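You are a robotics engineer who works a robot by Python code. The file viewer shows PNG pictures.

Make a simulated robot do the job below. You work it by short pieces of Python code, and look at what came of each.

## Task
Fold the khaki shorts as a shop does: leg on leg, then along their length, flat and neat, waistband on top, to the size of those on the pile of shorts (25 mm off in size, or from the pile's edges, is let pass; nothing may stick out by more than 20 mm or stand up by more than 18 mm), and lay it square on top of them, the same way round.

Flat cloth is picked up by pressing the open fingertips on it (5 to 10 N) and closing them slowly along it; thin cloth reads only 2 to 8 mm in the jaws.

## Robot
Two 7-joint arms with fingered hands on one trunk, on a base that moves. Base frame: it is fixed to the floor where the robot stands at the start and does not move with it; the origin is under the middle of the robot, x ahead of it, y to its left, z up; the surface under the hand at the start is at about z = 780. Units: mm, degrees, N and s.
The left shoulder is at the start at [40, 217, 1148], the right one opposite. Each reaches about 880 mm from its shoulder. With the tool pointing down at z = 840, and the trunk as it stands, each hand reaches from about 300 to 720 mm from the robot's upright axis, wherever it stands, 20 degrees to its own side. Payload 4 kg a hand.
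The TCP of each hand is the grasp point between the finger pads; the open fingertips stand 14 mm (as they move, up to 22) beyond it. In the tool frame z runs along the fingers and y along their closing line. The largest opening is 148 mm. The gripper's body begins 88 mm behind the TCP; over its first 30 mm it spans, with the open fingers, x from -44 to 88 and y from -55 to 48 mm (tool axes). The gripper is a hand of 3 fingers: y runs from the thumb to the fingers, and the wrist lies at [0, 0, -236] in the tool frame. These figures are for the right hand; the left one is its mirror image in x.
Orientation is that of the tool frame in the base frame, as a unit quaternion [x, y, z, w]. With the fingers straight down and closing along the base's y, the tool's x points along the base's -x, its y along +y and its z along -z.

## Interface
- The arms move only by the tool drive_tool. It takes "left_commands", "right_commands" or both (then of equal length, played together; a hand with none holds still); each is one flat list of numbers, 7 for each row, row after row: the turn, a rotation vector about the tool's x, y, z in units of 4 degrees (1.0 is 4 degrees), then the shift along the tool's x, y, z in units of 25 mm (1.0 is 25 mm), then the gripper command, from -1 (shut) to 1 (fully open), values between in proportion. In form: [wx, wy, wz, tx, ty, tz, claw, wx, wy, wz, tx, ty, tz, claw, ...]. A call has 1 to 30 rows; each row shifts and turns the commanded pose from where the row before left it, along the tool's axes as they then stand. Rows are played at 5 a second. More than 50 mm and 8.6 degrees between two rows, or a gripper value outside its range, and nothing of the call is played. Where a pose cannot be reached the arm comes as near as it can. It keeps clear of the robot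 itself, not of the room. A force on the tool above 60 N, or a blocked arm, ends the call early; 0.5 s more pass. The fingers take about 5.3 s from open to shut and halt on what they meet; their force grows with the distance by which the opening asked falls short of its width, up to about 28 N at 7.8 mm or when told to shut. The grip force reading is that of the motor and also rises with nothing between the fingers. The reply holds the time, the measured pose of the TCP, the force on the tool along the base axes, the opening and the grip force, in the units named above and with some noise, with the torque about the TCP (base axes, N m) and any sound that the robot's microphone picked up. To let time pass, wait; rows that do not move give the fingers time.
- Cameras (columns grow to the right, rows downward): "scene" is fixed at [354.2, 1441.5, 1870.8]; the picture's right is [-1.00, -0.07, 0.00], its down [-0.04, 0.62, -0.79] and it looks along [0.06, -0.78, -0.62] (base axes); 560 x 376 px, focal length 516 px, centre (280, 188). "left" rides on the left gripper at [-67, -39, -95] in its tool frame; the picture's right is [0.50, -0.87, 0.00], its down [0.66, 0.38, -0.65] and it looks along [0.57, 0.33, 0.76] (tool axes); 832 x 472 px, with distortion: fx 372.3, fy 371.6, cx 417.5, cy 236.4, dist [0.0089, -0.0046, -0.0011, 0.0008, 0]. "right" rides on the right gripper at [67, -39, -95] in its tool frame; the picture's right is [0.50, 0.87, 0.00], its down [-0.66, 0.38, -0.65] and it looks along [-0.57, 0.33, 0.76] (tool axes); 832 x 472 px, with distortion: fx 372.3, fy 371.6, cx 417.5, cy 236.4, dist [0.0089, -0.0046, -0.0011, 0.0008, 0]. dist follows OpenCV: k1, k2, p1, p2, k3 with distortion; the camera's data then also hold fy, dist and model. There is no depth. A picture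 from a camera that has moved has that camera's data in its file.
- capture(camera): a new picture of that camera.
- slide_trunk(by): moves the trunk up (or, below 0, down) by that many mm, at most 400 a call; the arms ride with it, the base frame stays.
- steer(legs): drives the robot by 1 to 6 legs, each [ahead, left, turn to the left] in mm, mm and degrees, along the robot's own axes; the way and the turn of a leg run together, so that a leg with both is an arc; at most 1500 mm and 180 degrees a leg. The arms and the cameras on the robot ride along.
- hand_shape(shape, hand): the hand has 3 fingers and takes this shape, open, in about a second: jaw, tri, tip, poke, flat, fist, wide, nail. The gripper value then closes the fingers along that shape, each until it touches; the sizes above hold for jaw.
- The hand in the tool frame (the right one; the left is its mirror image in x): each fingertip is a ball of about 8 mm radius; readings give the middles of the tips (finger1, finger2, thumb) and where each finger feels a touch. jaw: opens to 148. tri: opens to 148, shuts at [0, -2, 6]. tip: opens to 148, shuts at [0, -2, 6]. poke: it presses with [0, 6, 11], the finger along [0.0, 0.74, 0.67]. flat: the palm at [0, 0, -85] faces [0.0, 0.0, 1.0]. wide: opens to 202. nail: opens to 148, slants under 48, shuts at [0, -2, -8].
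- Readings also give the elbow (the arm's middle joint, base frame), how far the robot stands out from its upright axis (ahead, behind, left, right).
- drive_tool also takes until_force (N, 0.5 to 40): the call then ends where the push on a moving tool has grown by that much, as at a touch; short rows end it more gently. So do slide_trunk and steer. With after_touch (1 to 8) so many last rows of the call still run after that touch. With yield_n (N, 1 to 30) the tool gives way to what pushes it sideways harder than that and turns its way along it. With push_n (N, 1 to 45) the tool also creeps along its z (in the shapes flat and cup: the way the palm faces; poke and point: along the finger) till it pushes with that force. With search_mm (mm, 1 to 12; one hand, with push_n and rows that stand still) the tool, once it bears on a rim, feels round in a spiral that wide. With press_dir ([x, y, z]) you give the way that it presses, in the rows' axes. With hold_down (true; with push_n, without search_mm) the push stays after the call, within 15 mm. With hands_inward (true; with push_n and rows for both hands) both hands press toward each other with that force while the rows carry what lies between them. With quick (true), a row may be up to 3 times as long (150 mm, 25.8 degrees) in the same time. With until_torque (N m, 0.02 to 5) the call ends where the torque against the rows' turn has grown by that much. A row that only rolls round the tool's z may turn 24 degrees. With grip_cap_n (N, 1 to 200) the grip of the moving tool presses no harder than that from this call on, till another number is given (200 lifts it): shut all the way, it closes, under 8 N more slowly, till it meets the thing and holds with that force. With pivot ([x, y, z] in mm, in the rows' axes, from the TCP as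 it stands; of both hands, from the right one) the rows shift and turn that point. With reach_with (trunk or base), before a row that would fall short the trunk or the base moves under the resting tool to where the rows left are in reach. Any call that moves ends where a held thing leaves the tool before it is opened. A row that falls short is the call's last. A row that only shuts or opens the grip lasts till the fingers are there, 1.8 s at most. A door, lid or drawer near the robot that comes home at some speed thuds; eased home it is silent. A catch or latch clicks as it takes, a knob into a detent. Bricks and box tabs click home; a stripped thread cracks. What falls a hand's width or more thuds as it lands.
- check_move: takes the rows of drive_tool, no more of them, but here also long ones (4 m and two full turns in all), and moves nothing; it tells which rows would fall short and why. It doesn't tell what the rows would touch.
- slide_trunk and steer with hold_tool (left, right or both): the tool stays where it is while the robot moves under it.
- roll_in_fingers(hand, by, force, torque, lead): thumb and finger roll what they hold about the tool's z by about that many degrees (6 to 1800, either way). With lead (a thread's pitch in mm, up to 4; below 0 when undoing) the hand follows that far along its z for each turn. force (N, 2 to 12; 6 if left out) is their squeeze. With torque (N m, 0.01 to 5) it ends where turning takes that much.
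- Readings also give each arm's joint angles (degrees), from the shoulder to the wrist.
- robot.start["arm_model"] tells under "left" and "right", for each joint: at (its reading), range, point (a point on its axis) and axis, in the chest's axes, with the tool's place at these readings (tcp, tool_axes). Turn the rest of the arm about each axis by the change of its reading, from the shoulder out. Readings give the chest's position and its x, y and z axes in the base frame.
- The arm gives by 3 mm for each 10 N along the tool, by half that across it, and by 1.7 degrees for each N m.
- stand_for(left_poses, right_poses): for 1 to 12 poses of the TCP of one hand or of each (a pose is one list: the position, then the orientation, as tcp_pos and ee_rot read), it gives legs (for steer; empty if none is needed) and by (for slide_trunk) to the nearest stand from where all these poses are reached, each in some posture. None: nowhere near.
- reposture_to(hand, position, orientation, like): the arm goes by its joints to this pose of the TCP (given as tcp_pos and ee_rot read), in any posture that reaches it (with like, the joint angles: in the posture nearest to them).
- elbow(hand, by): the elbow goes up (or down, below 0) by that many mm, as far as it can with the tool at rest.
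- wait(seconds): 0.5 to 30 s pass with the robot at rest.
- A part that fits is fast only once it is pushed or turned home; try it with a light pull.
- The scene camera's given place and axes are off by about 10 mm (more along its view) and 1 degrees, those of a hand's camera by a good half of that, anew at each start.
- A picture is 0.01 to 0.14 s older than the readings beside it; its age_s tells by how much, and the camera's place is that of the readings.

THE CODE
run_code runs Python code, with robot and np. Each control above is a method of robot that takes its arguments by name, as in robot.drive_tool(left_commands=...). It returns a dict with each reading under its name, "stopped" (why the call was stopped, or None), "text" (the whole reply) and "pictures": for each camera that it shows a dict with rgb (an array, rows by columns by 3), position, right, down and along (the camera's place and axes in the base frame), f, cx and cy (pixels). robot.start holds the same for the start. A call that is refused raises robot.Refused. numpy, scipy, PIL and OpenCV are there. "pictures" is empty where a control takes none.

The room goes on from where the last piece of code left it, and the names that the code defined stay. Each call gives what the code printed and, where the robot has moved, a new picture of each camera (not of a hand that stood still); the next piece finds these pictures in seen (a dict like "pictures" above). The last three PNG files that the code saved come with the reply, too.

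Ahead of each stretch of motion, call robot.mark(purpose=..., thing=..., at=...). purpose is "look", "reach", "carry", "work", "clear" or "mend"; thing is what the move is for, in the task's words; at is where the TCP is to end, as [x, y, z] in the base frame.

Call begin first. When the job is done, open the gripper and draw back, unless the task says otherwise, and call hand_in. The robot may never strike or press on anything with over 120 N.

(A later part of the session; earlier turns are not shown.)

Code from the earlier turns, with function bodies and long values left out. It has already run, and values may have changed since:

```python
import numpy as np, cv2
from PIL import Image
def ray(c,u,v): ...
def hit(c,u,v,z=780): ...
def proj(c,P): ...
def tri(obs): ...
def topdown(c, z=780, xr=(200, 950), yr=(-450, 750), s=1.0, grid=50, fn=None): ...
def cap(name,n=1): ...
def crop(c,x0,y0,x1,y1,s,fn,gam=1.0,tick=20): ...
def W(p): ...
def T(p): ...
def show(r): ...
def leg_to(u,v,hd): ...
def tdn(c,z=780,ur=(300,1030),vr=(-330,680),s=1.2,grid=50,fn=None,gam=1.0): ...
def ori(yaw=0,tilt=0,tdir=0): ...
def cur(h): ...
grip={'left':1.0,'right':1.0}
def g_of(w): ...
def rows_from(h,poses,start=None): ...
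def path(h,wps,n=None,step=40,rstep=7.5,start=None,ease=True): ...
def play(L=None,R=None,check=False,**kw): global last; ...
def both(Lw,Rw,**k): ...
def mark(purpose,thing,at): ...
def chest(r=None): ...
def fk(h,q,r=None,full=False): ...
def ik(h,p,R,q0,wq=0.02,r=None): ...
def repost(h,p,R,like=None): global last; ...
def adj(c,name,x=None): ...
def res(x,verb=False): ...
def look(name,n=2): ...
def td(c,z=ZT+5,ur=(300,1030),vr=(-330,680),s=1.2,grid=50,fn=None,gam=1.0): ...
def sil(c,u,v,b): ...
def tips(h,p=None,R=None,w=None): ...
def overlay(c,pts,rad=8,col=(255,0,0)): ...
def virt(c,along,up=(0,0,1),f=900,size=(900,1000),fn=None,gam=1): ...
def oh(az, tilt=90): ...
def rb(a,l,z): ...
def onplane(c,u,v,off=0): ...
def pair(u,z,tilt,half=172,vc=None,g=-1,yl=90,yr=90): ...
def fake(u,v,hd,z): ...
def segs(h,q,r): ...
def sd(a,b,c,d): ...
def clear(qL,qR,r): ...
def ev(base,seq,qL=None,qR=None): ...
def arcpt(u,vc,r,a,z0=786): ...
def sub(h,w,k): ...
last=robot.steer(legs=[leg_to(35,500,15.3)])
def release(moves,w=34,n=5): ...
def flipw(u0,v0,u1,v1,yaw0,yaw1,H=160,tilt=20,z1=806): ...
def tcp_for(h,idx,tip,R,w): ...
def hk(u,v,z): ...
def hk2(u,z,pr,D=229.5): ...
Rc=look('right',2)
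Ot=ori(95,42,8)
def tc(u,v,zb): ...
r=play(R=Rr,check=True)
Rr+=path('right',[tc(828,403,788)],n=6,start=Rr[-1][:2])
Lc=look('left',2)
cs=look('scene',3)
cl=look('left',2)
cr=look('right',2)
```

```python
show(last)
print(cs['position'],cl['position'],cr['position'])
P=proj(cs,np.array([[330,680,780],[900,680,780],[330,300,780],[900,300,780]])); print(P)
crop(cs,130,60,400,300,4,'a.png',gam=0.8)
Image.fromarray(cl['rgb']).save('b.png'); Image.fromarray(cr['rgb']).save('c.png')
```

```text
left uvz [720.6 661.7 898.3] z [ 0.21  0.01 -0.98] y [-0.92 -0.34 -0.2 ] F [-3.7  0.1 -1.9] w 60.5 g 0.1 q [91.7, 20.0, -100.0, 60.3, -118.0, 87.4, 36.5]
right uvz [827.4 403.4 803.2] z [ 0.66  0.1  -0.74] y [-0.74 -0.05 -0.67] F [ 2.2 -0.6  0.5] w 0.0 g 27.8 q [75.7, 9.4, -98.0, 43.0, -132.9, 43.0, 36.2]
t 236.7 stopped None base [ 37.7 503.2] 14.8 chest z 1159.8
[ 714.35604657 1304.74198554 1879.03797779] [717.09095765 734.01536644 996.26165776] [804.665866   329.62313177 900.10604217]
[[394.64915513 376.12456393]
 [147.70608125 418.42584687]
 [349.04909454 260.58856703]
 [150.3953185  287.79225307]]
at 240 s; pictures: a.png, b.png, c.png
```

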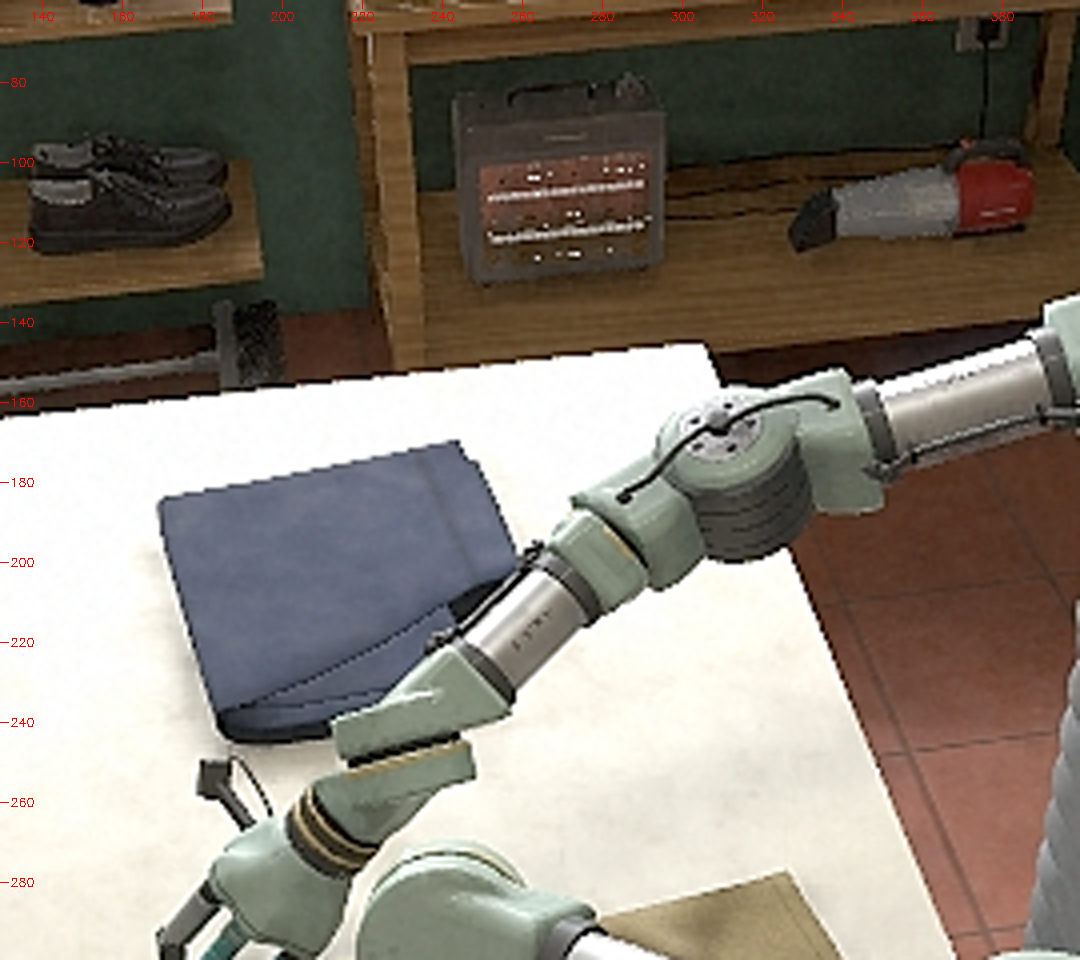

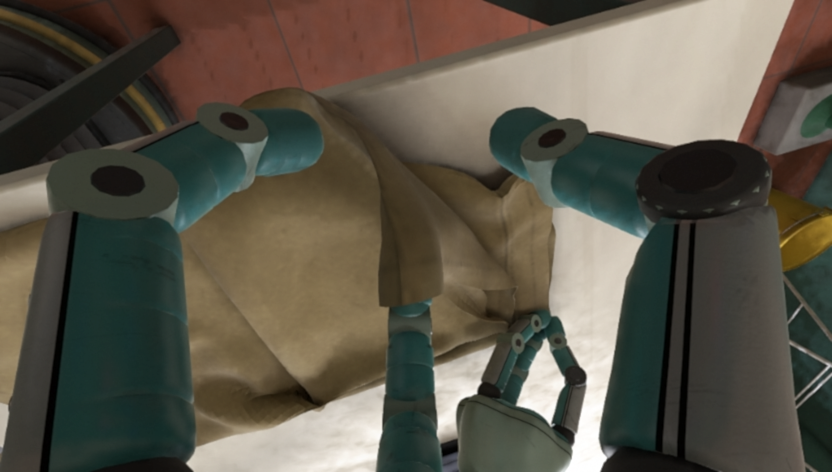

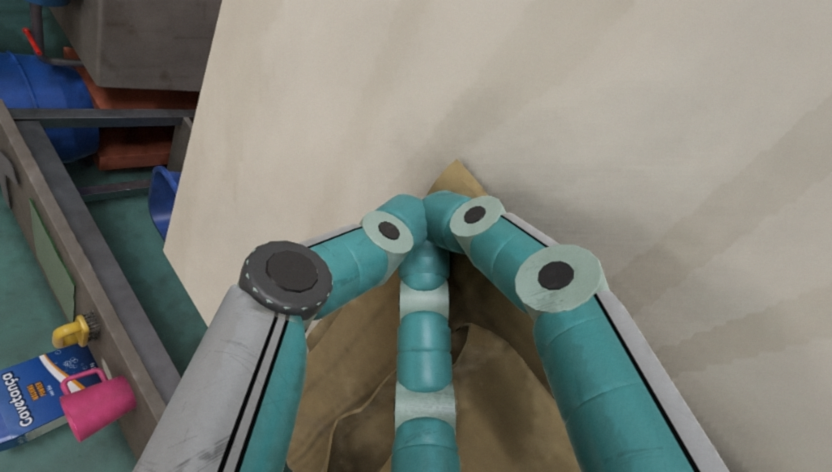

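```python
crop(cs,130,250,410,376,4,'a.png',gam=1.0)
td(cl,z=795,ur=(330,900),vr=(300,700),s=1.8,fn='b.png')
print(tips('left')); print(last['left_fingertips']); print(last.keys())
```

```text
[[693.36937349 686.29813554 886.42183463]
 [715.1376753  624.07009916 891.26667981]
 [756.82982301 674.40978653 899.33765841]]
[[-33.0, 19.0, 6.1], [33.1, 19.3, 5.5], [0.3, -37.8, 6.6]]
dict_keys(['stopped', 'text', 'clock', 'left_tcp_pos', 'left_ee_rot', 'left_wrist_force', 'left_moment', 'left_gripper_width', 'left_grip_force', 'left_shape', 'left_fingertips', 'left_joint angles', 'left_elbow', 'right_tcp_pos', 'right_ee_rot', 'right_wrist_force', 'right_moment', 'right_gripper_width', 'right_grip_force', 'right_shape', 'right_fingertips', 'right_joint angles', 'right_elbow', "right joints allow a turn about the tool's z of", 'trunk travel left (down, up)', 'robot x, y, heading', 'stands out', 'chest position', 'chest axes', 'pictures'])
at 240 s; pictures: a.png, b.png
```

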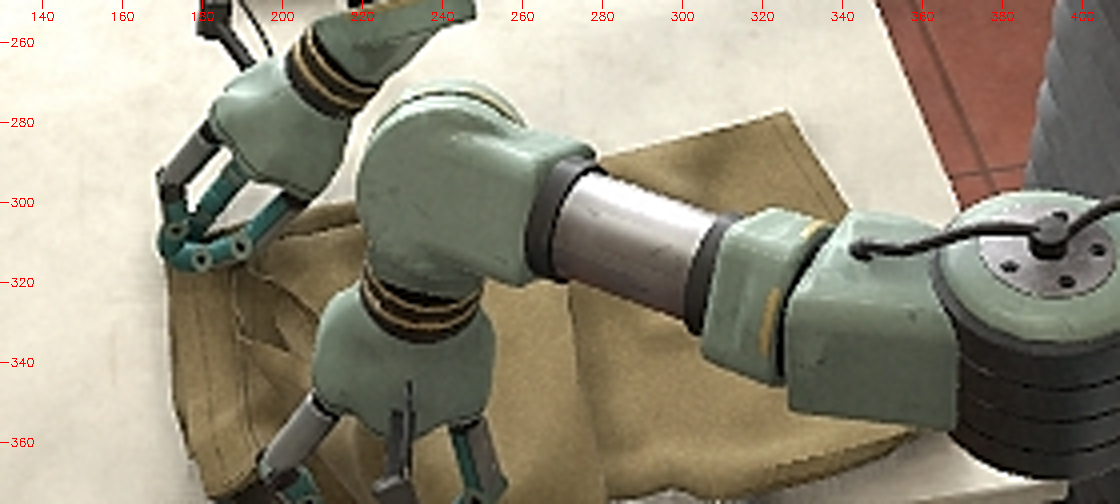

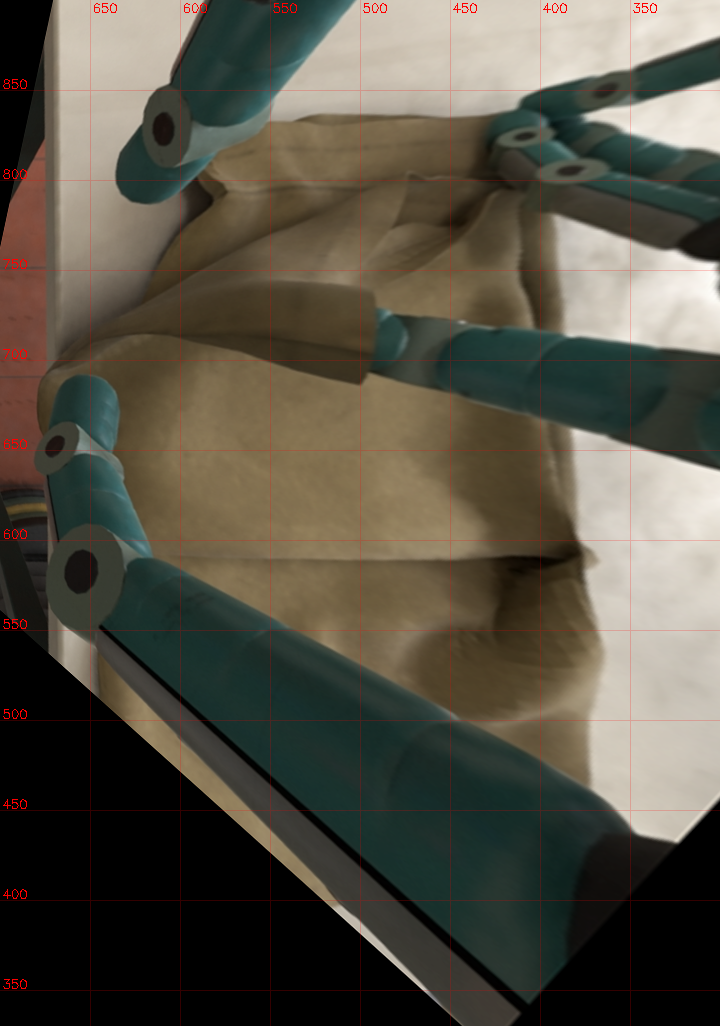

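```python
import time
p,R=cur('right')
Rw=path('right',[(p+np.array([-6,0,22]),R,g_of(10)),((775,412,862),ori(95,28,0),g_of(70))],n=10)
r=play(R=Rw,check=True)
if 'every row' in r['text']:
    mark('mend','khaki shorts: inner hem corner',(775,412,862))
    play(R=Rw)
    cs=look('scene',3); cl=look('left',2); cr=look('right',2)
    print(tips('right').round())
    td(cl,z=803,ur=(560,880),vr=(330,700),s=2.6,fn='a.png',grid=20)
    td(cr,z=803,ur=(560,880),vr=(330,700),s=2.6,fn='b.png',grid=20)
```

```text
every row is in reach
right fingertips at the last pose, as now bent (base frame): [[644.0, 593.0, 853.0], [641.0, 603.0, 853.0], [649.0, 600.0, 858.0]]
left uvz [720.7 661.8 898.2] z [ 0.21  0.01 -0.98] y [-0.92 -0.34 -0.2 ] F [-4.1 -0.1 -3. ] w 60.5 g 0.0 q [91.7, 20.0, -100.0, 60.3, -118.0, 87.4, 36.5]
right uvz [773.7 412.  861.9] z [ 0.47 -0.   -0.88] y [-0.88 -0.09 -0.47] F [ 2.3 -1.2 -0.2] w 69.4 g 0.0 q [87.0, 10.9, -103.5, 55.8, -126.4, 67.8, 29.8]
t 244.2 stopped None base [ 37.7 503.2] 14.8 chest z 1159.8
[[761. 374. 848.]
 [755. 448. 845.]
 [814. 416. 878.]]
at 244 s; pictures: scene, right, a.png, b.png
```

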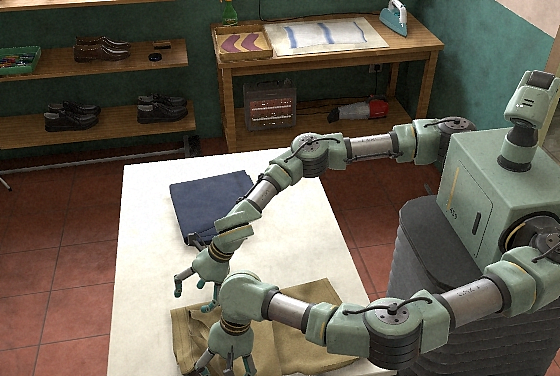

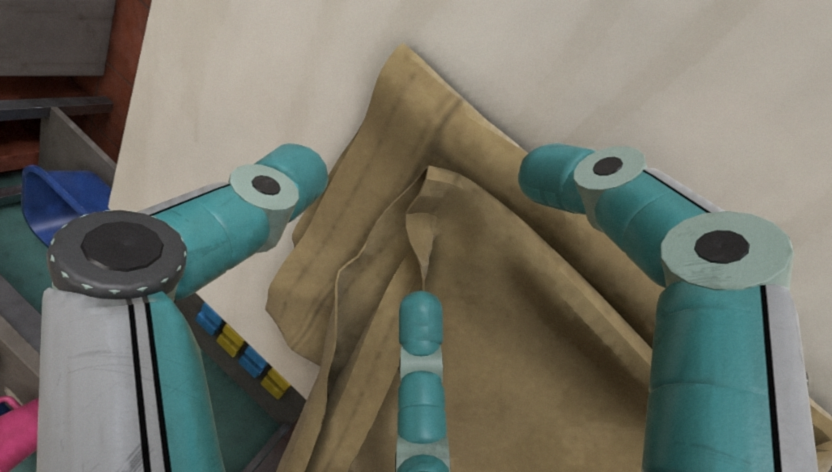

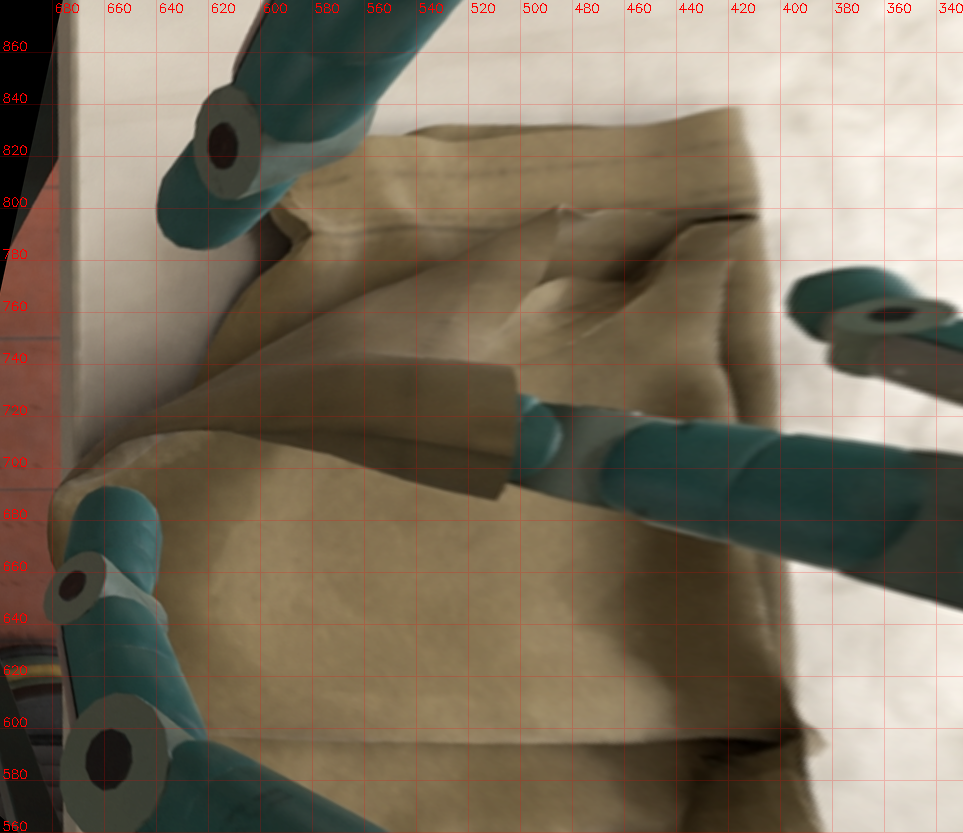

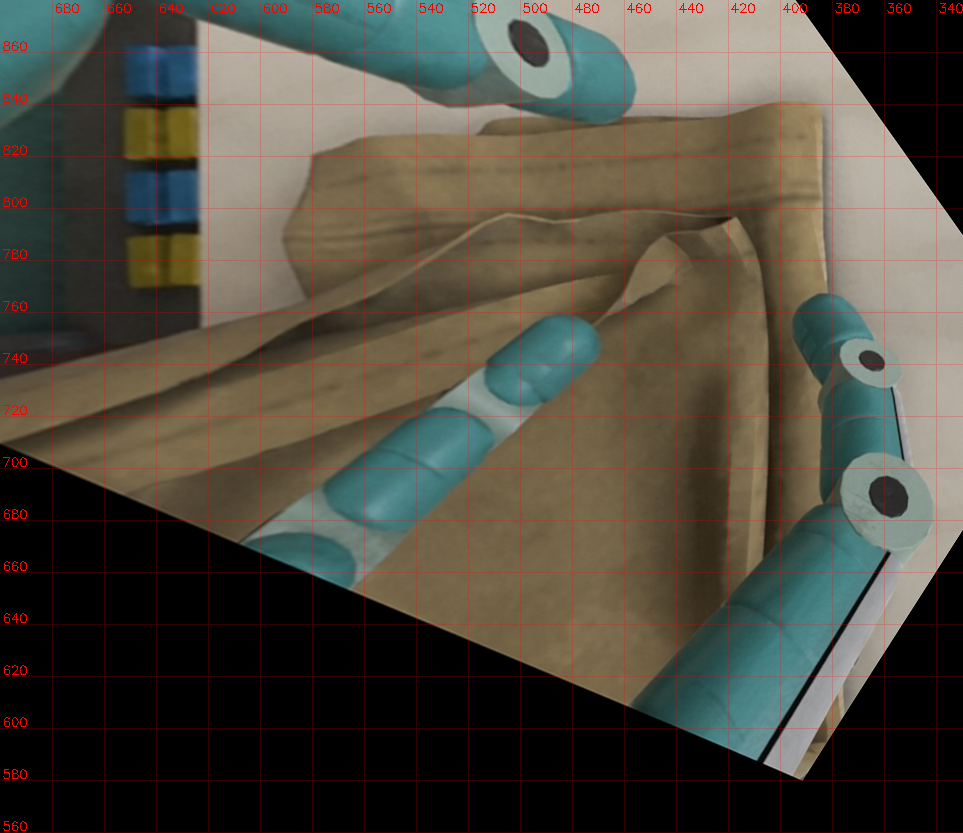

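```python
print([ (j['range']) for j in robot.start['arm_model']['left']['joints']] if 'joints' in robot.start['arm_model']['left'] else robot.start['arm_model']['left'])
def mid_for(h,m,R,w,ids=(0,1)):
    t=tips(h,(0,0,0),R,w)[list(ids)].mean(0); return np.array(m,float)-t
for tl in (18,22,26):
    Rr=ori(90,tl,0); p=mid_for('right',(764,434,797),Rr,36)
    print(tl,p.round()); play(R=path('right',[(p,Rr,g_of(36))]),check=True)
for yw in (170,190,205):
    Rl=ori(yw,14,0)
    L=path('left',[((600,640,950),ori(140,0,0),-1),((720,645,812),Rl,-1)])
    print(yw); play(L=L,check=True)
```

```text
{'at': [-5.59, 116.05, 23.67, 121.04, -94.72, 109.89, -87.49], 'range': [[-66.0, 170.0], [-23.0, 147.0], [-147.0, 147.0], [2.0, 144.0], [-164.0, 164.0], [-164.0, 164.0], [-172.0, 172.0]], 'point': [[35.8, 144.0, 1.3], [35.8, 214.1, 1.4], [40.3, 312.5, 49.5], [79.3, 536.6, 170.0], [165.2, 502.4, 186.2], [314.2, 386.3, 187.6], [314.5, 386.5, 132.6]], 'axis': [[0.0, -1.0, -0.0021], [0.9956, 0.0002, -0.0938], [-0.0412, -0.8975, -0.4392], [0.3226, 0.4041, -0.856], [-0.789, 0.6144, -0.0073], [0.0337, 0.8634, 0.5035], [-0.0058, -0.0036, 1.0]], 'slides': [False, False, False, False, False, False, False], 'tcp': [315.5, 387.2, -48.1], 'tool_axes': [[-1.0, -0.0016, -0.0058], [-0.0016, 1.0, 0.0036], [0.0058, 0.0036, -1.0]]}
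18 [774. 434. 807.]
right hand would fall short: row 2 (row 2: the arm is stretched; short by 6.0 mm and 1.0 degrees; the last pose is in reach with the trunk moved by -50.0 mm; with reach_with the robot looks for a place from which the rows are in reach)
right fingertips at the last pose, as now bent (base frame): [[628.0, 579.0, 794.0], [609.0, 651.0, 794.0], [678.0, 630.0, 814.0]]
22 [774. 434. 807.]
every row is in reach
right fingertips at the last pose, as now bent (base frame): [[628.0, 579.0, 794.0], [609.0, 651.0, 794.0], [676.0, 630.0, 818.0]]
26 [773. 434. 808.]
every row is in reach
right fingertips at the last pose, as now bent (base frame): [[629.0, 579.0, 793.0], [610.0, 651.0, 793.0], [675.0, 630.0, 821.0]]
170
every row is in reach
left fingertips at the last pose, as now bent (base frame): [[500.0, 788.0, 798.0], [564.0, 793.0, 814.0], [527.0, 847.0, 808.0]]
190
every row is in reach
left fingertips at the last pose, as now bent (base frame): [[509.0, 778.0, 799.0], [567.0, 806.0, 815.0], [514.0, 844.0, 805.0]]
205
every row is in reach
left fingertips at the last pose, as now bent (base frame): [[518.0, 774.0, 801.0], [567.0, 816.0, 816.0], [506.0, 839.0, 803.0]]
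at 244 s; pictures: scene
```

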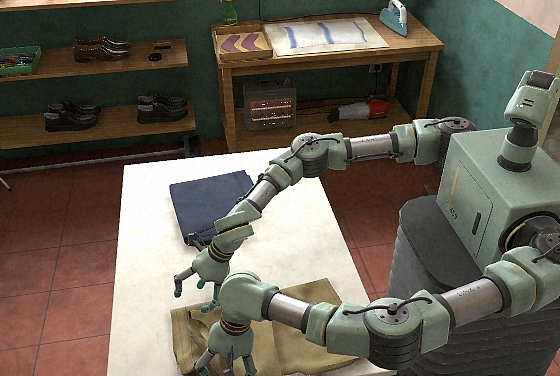

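```python
Rr=ori(90,21,0)
pl,Rl=cur('left'); t1=tips('left')[1]
L=[(tcp_for('left',1,t1,Rl,w),Rl,g_of(w)) for w in np.linspace(60,0,12)[1:]]
pr=mid_for('right',(763,434,808),Rr,38)
Rw=path('right',[(pr+np.array([0,-3,14]),Rr,g_of(42)),(pr,Rr,g_of(38))],n=11)
mark('mend','khaki shorts: inner hem corner',pr)
play(L=L,R=Rw)
cl=look('left',2); cr=look('right',2)
print(tips('right').round(), last['left_fingertips'])
td(cr,z=800,ur=(660,880),vr=(350,560),s=4,fn='b.png',grid=20)
```

```text
left uvz [715.8 631.9 898. ] z [ 0.21  0.01 -0.98] y [-0.92 -0.34 -0.2 ] F [-4.   0.2 -2.6] w 1.6 g 28.1 q [91.7, 17.2, -100.0, 60.7, -118.7, 87.9, 39.6]
right uvz [773.8 433.3 818.5] z [ 0.36 -0.   -0.93] y [-0.93  0.   -0.36] F [ 2.6 -1.4  0.9] w 36.7 g 0.2 q [81.7, 0.2, -100.7, 32.6, -117.7, 70.3, 17.6]
t 247.9 stopped None base [ 37.7 503.2] 14.8 chest z 1159.8
[[764. 411. 808.]
 [765. 456. 808.]
 [800. 433. 822.]] [[-8.3, 5.0, 4.3], [10.0, 7.0, 4.3], [-0.7, 0.0, 3.5]]
at 248 s; pictures: scene, right, left, b.png
```

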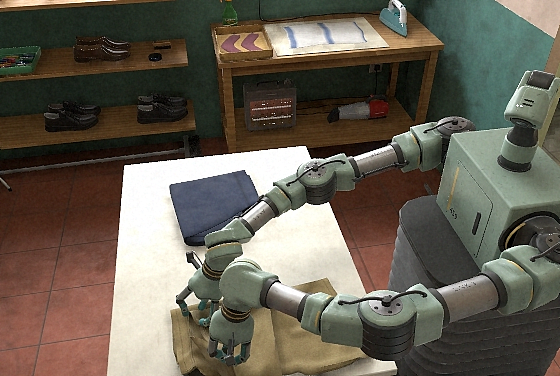

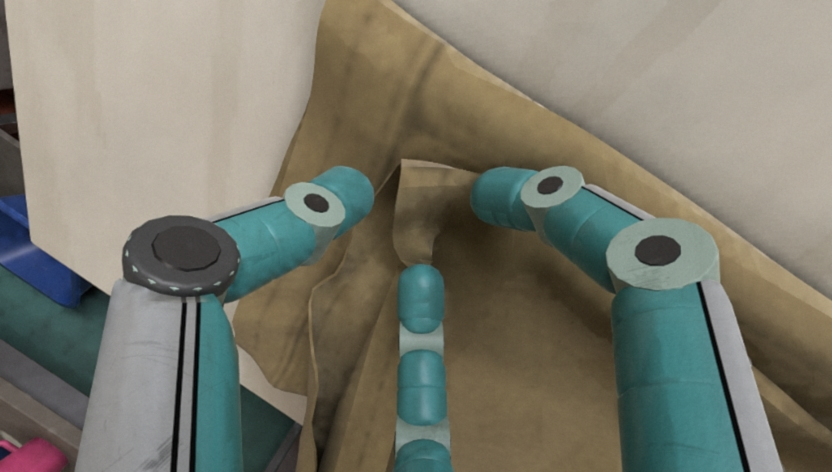

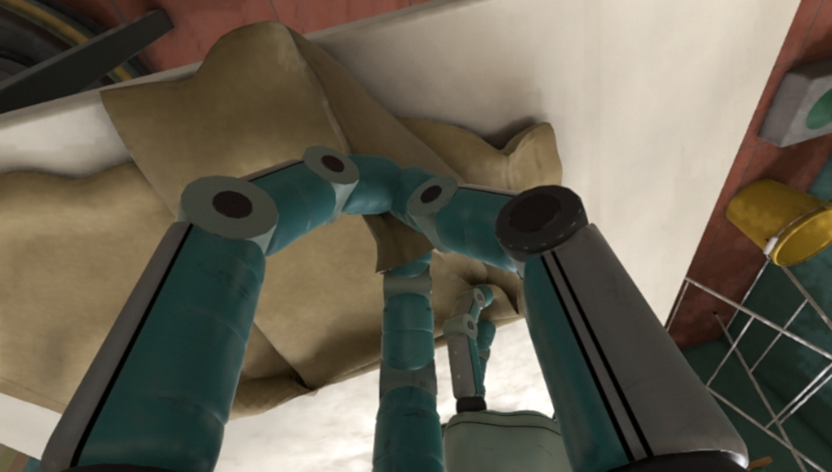

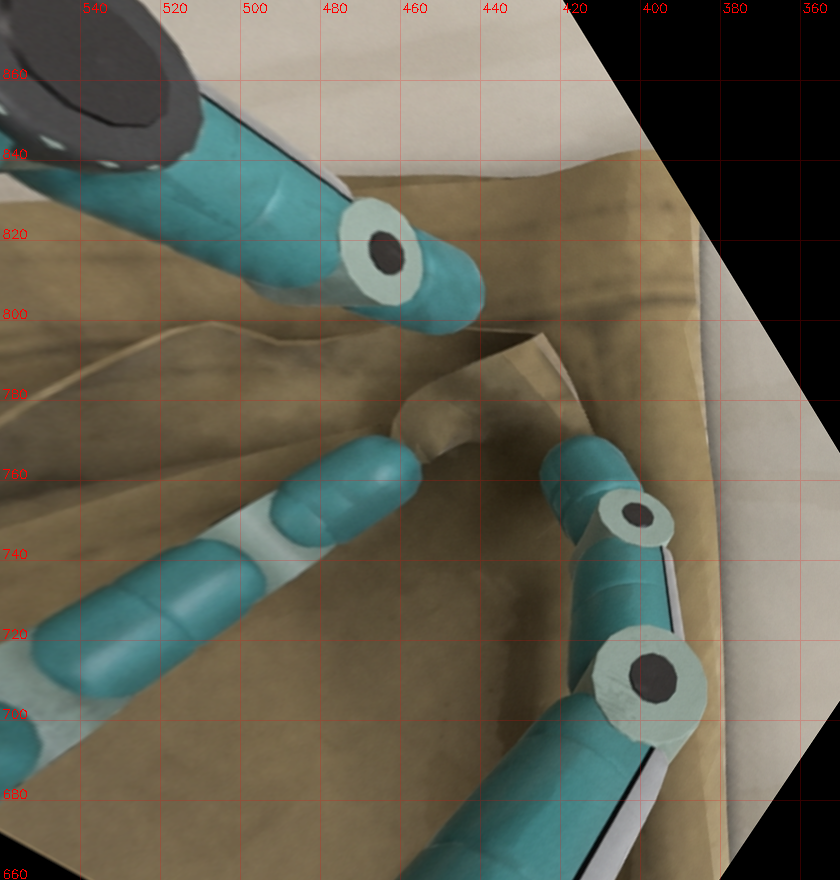

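```python
p,R=cur('right')
mark('reach','khaki shorts: inner hem corner',(766,433,800))
play(R=[(p+np.array([0,0,-4*i]),Rr,g_of(38)) for i in range(1,6)],until_force=3)
m=tips('right')[:2].mean(0); print(m)
Rw=[(mid_for('right',m+np.array([2,0,0])*(i+1)/8,Rr,w),Rr,g_of(w)) for i,w in enumerate(np.linspace(38,0,9)[1:])]
Rw+=[Rw[-1]]*2
play(R=Rw,push_n=4)
print(tips('right').round(), last['right_fingertips'])
cl=look('left',2); cr=look('right',2)
crop(cl,380,220,600,420,4,'a.png')
```

```text
left uvz [715.8 631.7 897.6] z [ 0.21  0.01 -0.98] y [-0.92 -0.34 -0.2 ] F [-3.8  0.3 -1.9] w 1.6 g 28.3 q [91.6, 17.1, -100.0, 60.5, -118.6, 87.9, 39.5]
right uvz [774.1 433.9 806.4] z [ 0.35  0.   -0.94] y [-0.94 -0.   -0.35] F [-1.2 -0.2  2.4] w 37.3 g 0.1 q [80.3, -1.2, -100.3, 29.1, -117.1, 69.1, 15.9]
t 249.7 stopped stopped in row 5 (right hand): the force on the tool changed by as much as was asked; the commanded pose now lies on the row's line, as far along as the tool got base [ 37.7 503.2] 14.8 chest z 1159.8
[764.06453422 433.47338917 795.87270463]
left uvz [715.6 632.2 898. ] z [ 0.21  0.   -0.98] y [-0.92 -0.34 -0.2 ] F [-3.6 -0.7 -2.2] w 1.6 g 28.4 q [91.6, 17.1, -100.0, 60.4, -118.6, 87.8, 39.4]
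right uvz [768.2 434.6 800.8] z [ 0.36 -0.01 -0.93] y [-0.93  0.01 -0.36] F [-1.8  0.2  5.8] w 12.7 g 27.9 q [80.1, 0.6, -101.3, 34.1, -118.8, 68.4, 20.6]
t 253.7 stopped None base [ 37.7 503.2] 14.8 chest z 1159.8
[[766. 427. 796.]
 [765. 441. 798.]
 [776. 435. 800.]] [[7.4, 4.2, 3.8], [-6.6, 4.4, 1.3], [-0.1, -7.4, 3.2]]
at 254 s; pictures: scene, right, a.png
```

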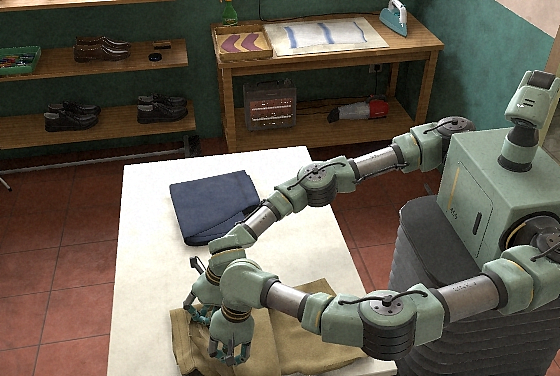

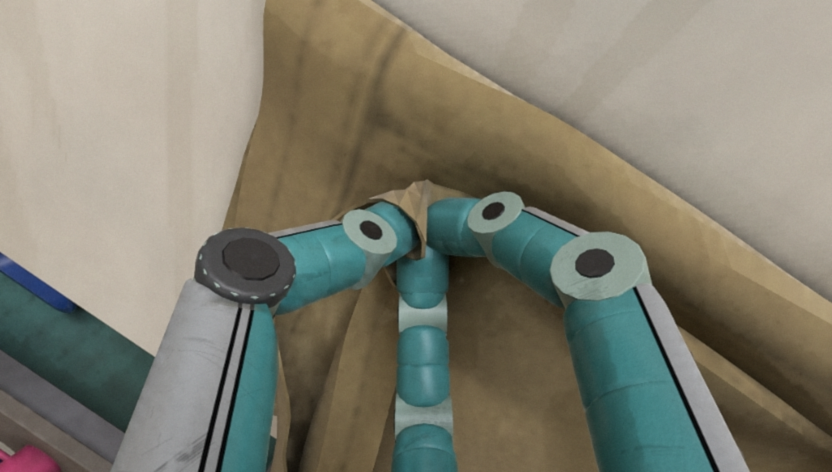

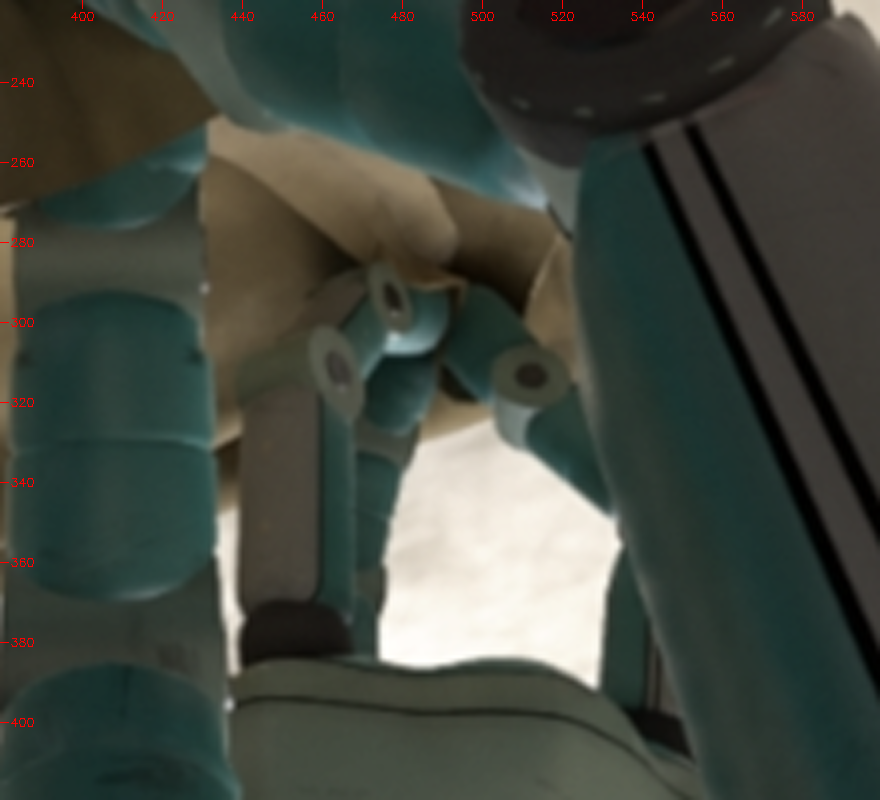

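```python
mark('mend','khaki shorts: re-lay the inner leg',(700,424,895))
Lw=[((700,640,900),ori(112,10,0),-1),((670,645,915),ori(118,6,0),-1)]
Rw=[((752,432,845),ori(90,19,0),-1),((700,424,895),ori(90,12,0),-1)]
L,Rw_=both(Lw,Rw,step=26)
play(L=L,R=Rw_)
cl=look('left',2); cr=look('right',2); cs=look('scene',2)
crop(cs,130,250,410,376,4,'a.png',gam=1.0)
```

```text
left uvz [670.3 644.3 915. ] z [ 0.11  0.   -0.99] y [-0.88 -0.47 -0.1 ] F [-3.8 -0.  -2.2] w 1.6 g 28.3 q [94.3, 22.1, -100.0, 70.3, -116.9, 94.8, 47.9]
right uvz [700.6 422.3 893.6] z [ 0.21  0.   -0.98] y [-0.98  0.   -0.21] F [-0.4 -0.1 -0.5] w 12.4 g 28.1 q [92.8, 12.3, -103.3, 62.0, -115.7, 85.4, 25.7]
t 256.3 stopped None base [ 37.7 503.2] 14.8 chest z 1159.8
at 256 s; pictures: scene, right, left, a.png
```

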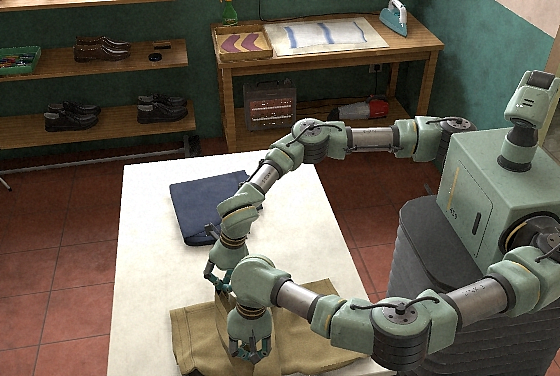

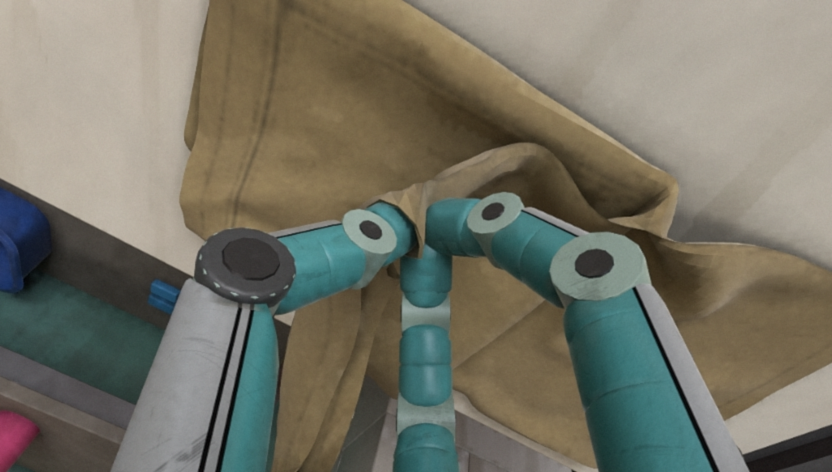

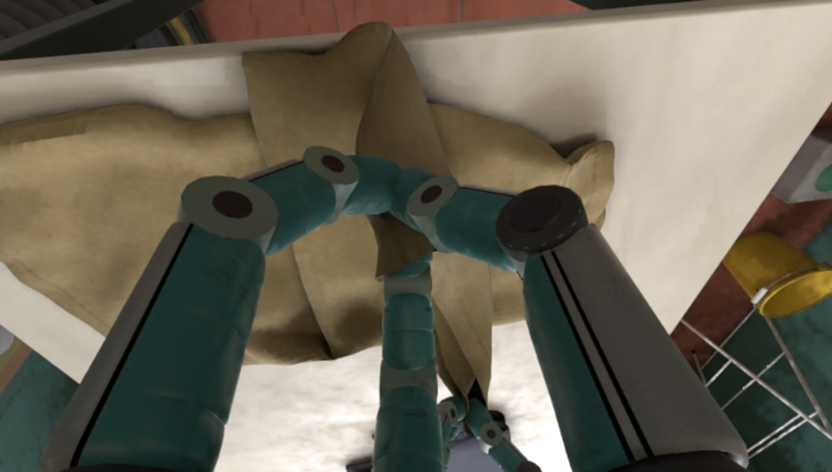

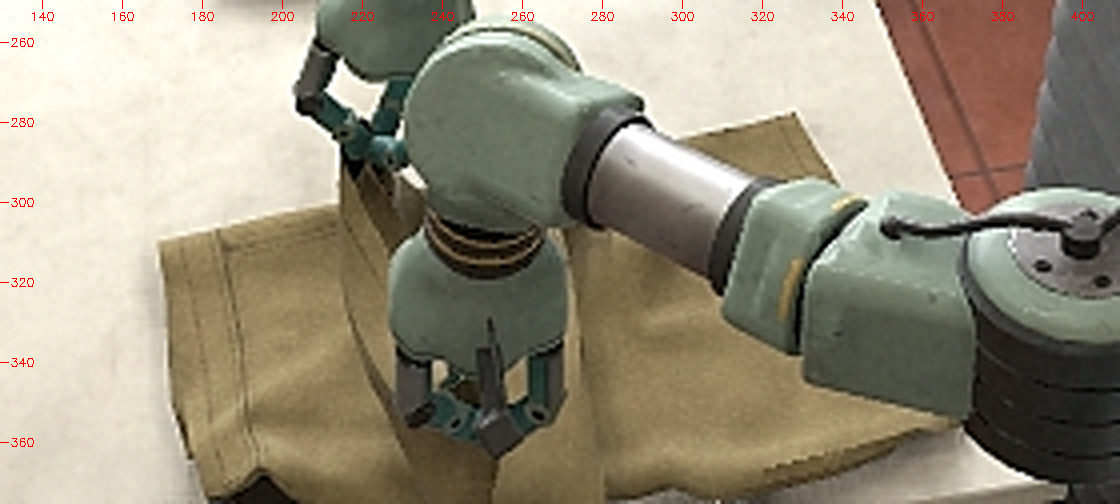

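```python
td(cl,z=786,ur=(340,880),vr=(330,720),s=2,fn='a.png',grid=20)
td(cr,z=786,ur=(340,880),vr=(330,720),s=2,fn='b.png',grid=20)
td(cs,z=786,ur=(340,880),vr=(330,720),s=2,fn='c.png',grid=20)
```

```text
at 256 s; pictures: a.png, b.png, c.png
```

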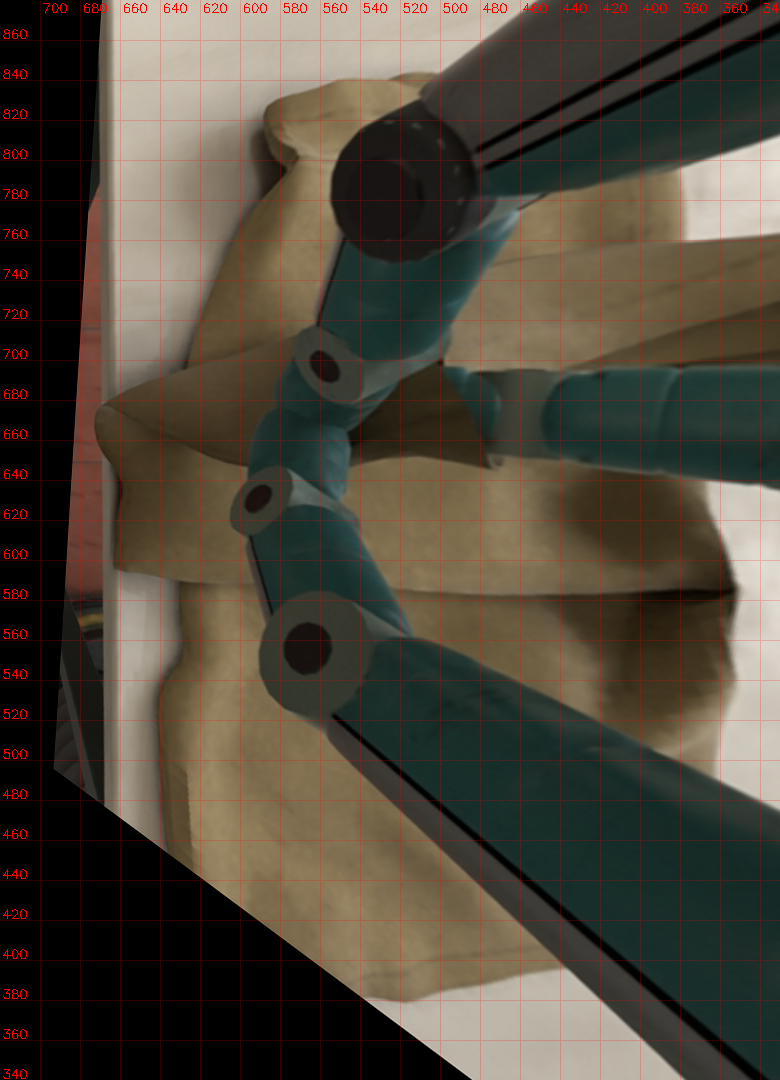

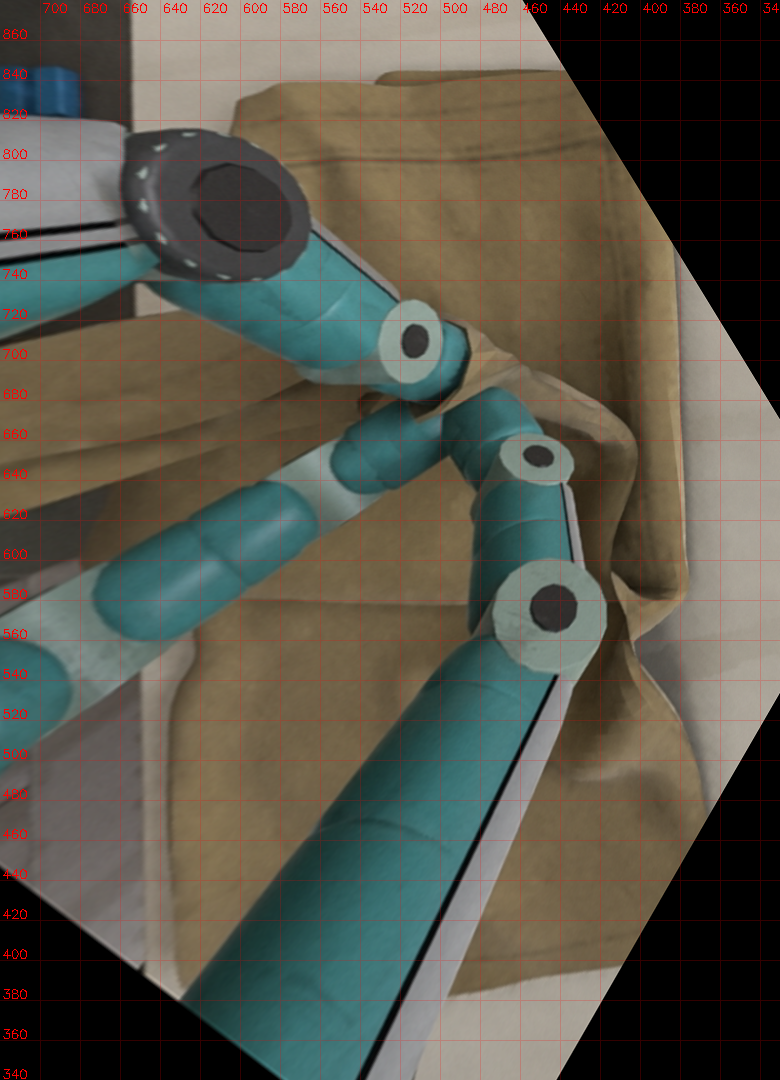

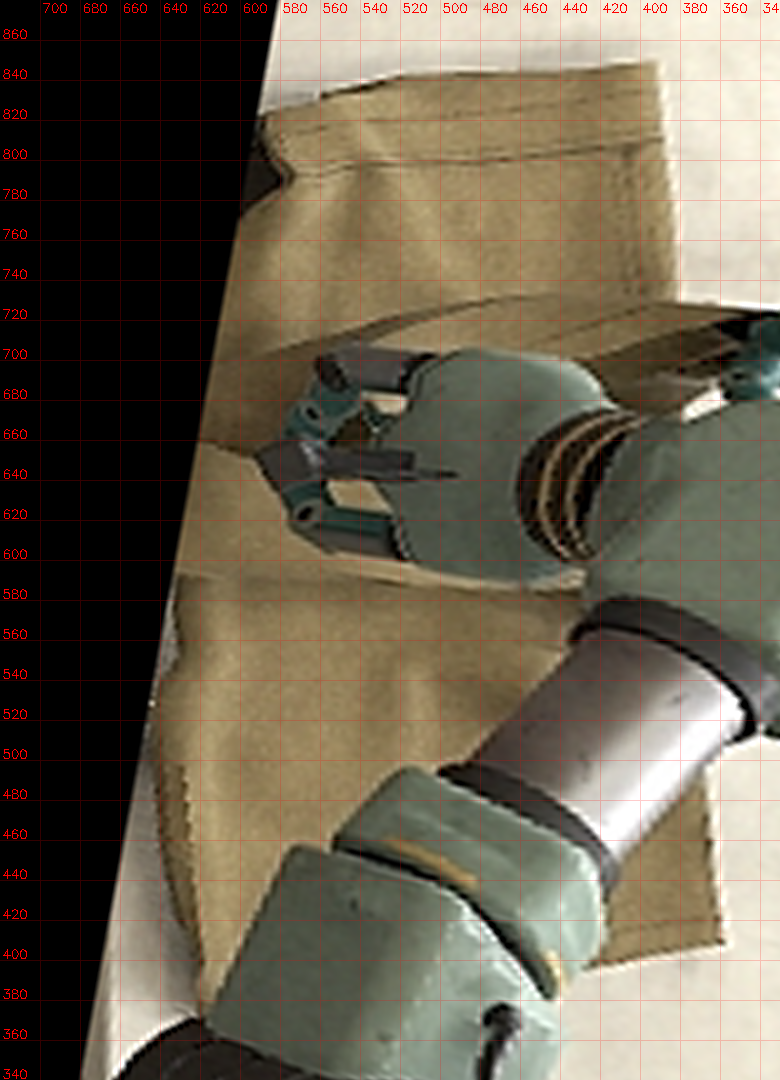

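```python
mark('mend','khaki shorts: square the upper leg on the lower',(604,402,995))
Lw=[((630,640,975),ori(122,2,0),-1),((596,628,1008),ori(125,0,0),-1)]
Rw=[((650,414,960),ori(90,5,0),-1),((604,400,995),ori(90,0,0),-1)]
L,Rw_=both(Lw,Rw,step=24)
r=play(L=L,R=Rw_,check=True)
if 'every row' in r['text']:
    play(L=L,R=Rw_)
    cl=look('left',2); cr=look('right',2); cs=look('scene',2)
    td(cl,z=786,ur=(340,880),vr=(330,720),s=2,fn='a.png',grid=20)
    td(cr,z=786,ur=(340,880),vr=(330,720),s=2,fn='b.png',grid=20)
    crop(cs,130,230,410,376,4,'c.png',gam=1.0)
```

```text
every row is in reach
left fingertips at the last pose, as now bent (base frame): [[404.0, 762.0, 1004.0], [417.0, 750.0, 1004.0], [413.0, 761.0, 1004.0]]
right fingertips at the last pose, as now bent (base frame): [[478.0, 535.0, 991.0], [475.0, 546.0, 992.0], [488.0, 544.0, 991.0]]
left uvz [ 595.9  628.2 1007.7] z [-0.01 -0.   -1.  ] y [-0.82 -0.58  0.01] F [-3.7 -0.  -2.1] w 1.6 g 27.6 q [104.5, 25.0, -98.4, 82.9, -111.6, 108.7, 57.7]
right uvz [603.6 399.3 994.3] z [ 0.  0. -1.] y [-1.  0. -0.] F [-0.2 -0.5 -0.3] w 12.4 g 28.3 q [105.4, 20.7, -103.1, 79.5, -106.7, 102.8, 24.1]
t 258.4 stopped None base [ 37.7 503.2] 14.8 chest z 1159.8
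at 259 s; pictures: scene, right, left, a.png, b.png, c.png
```

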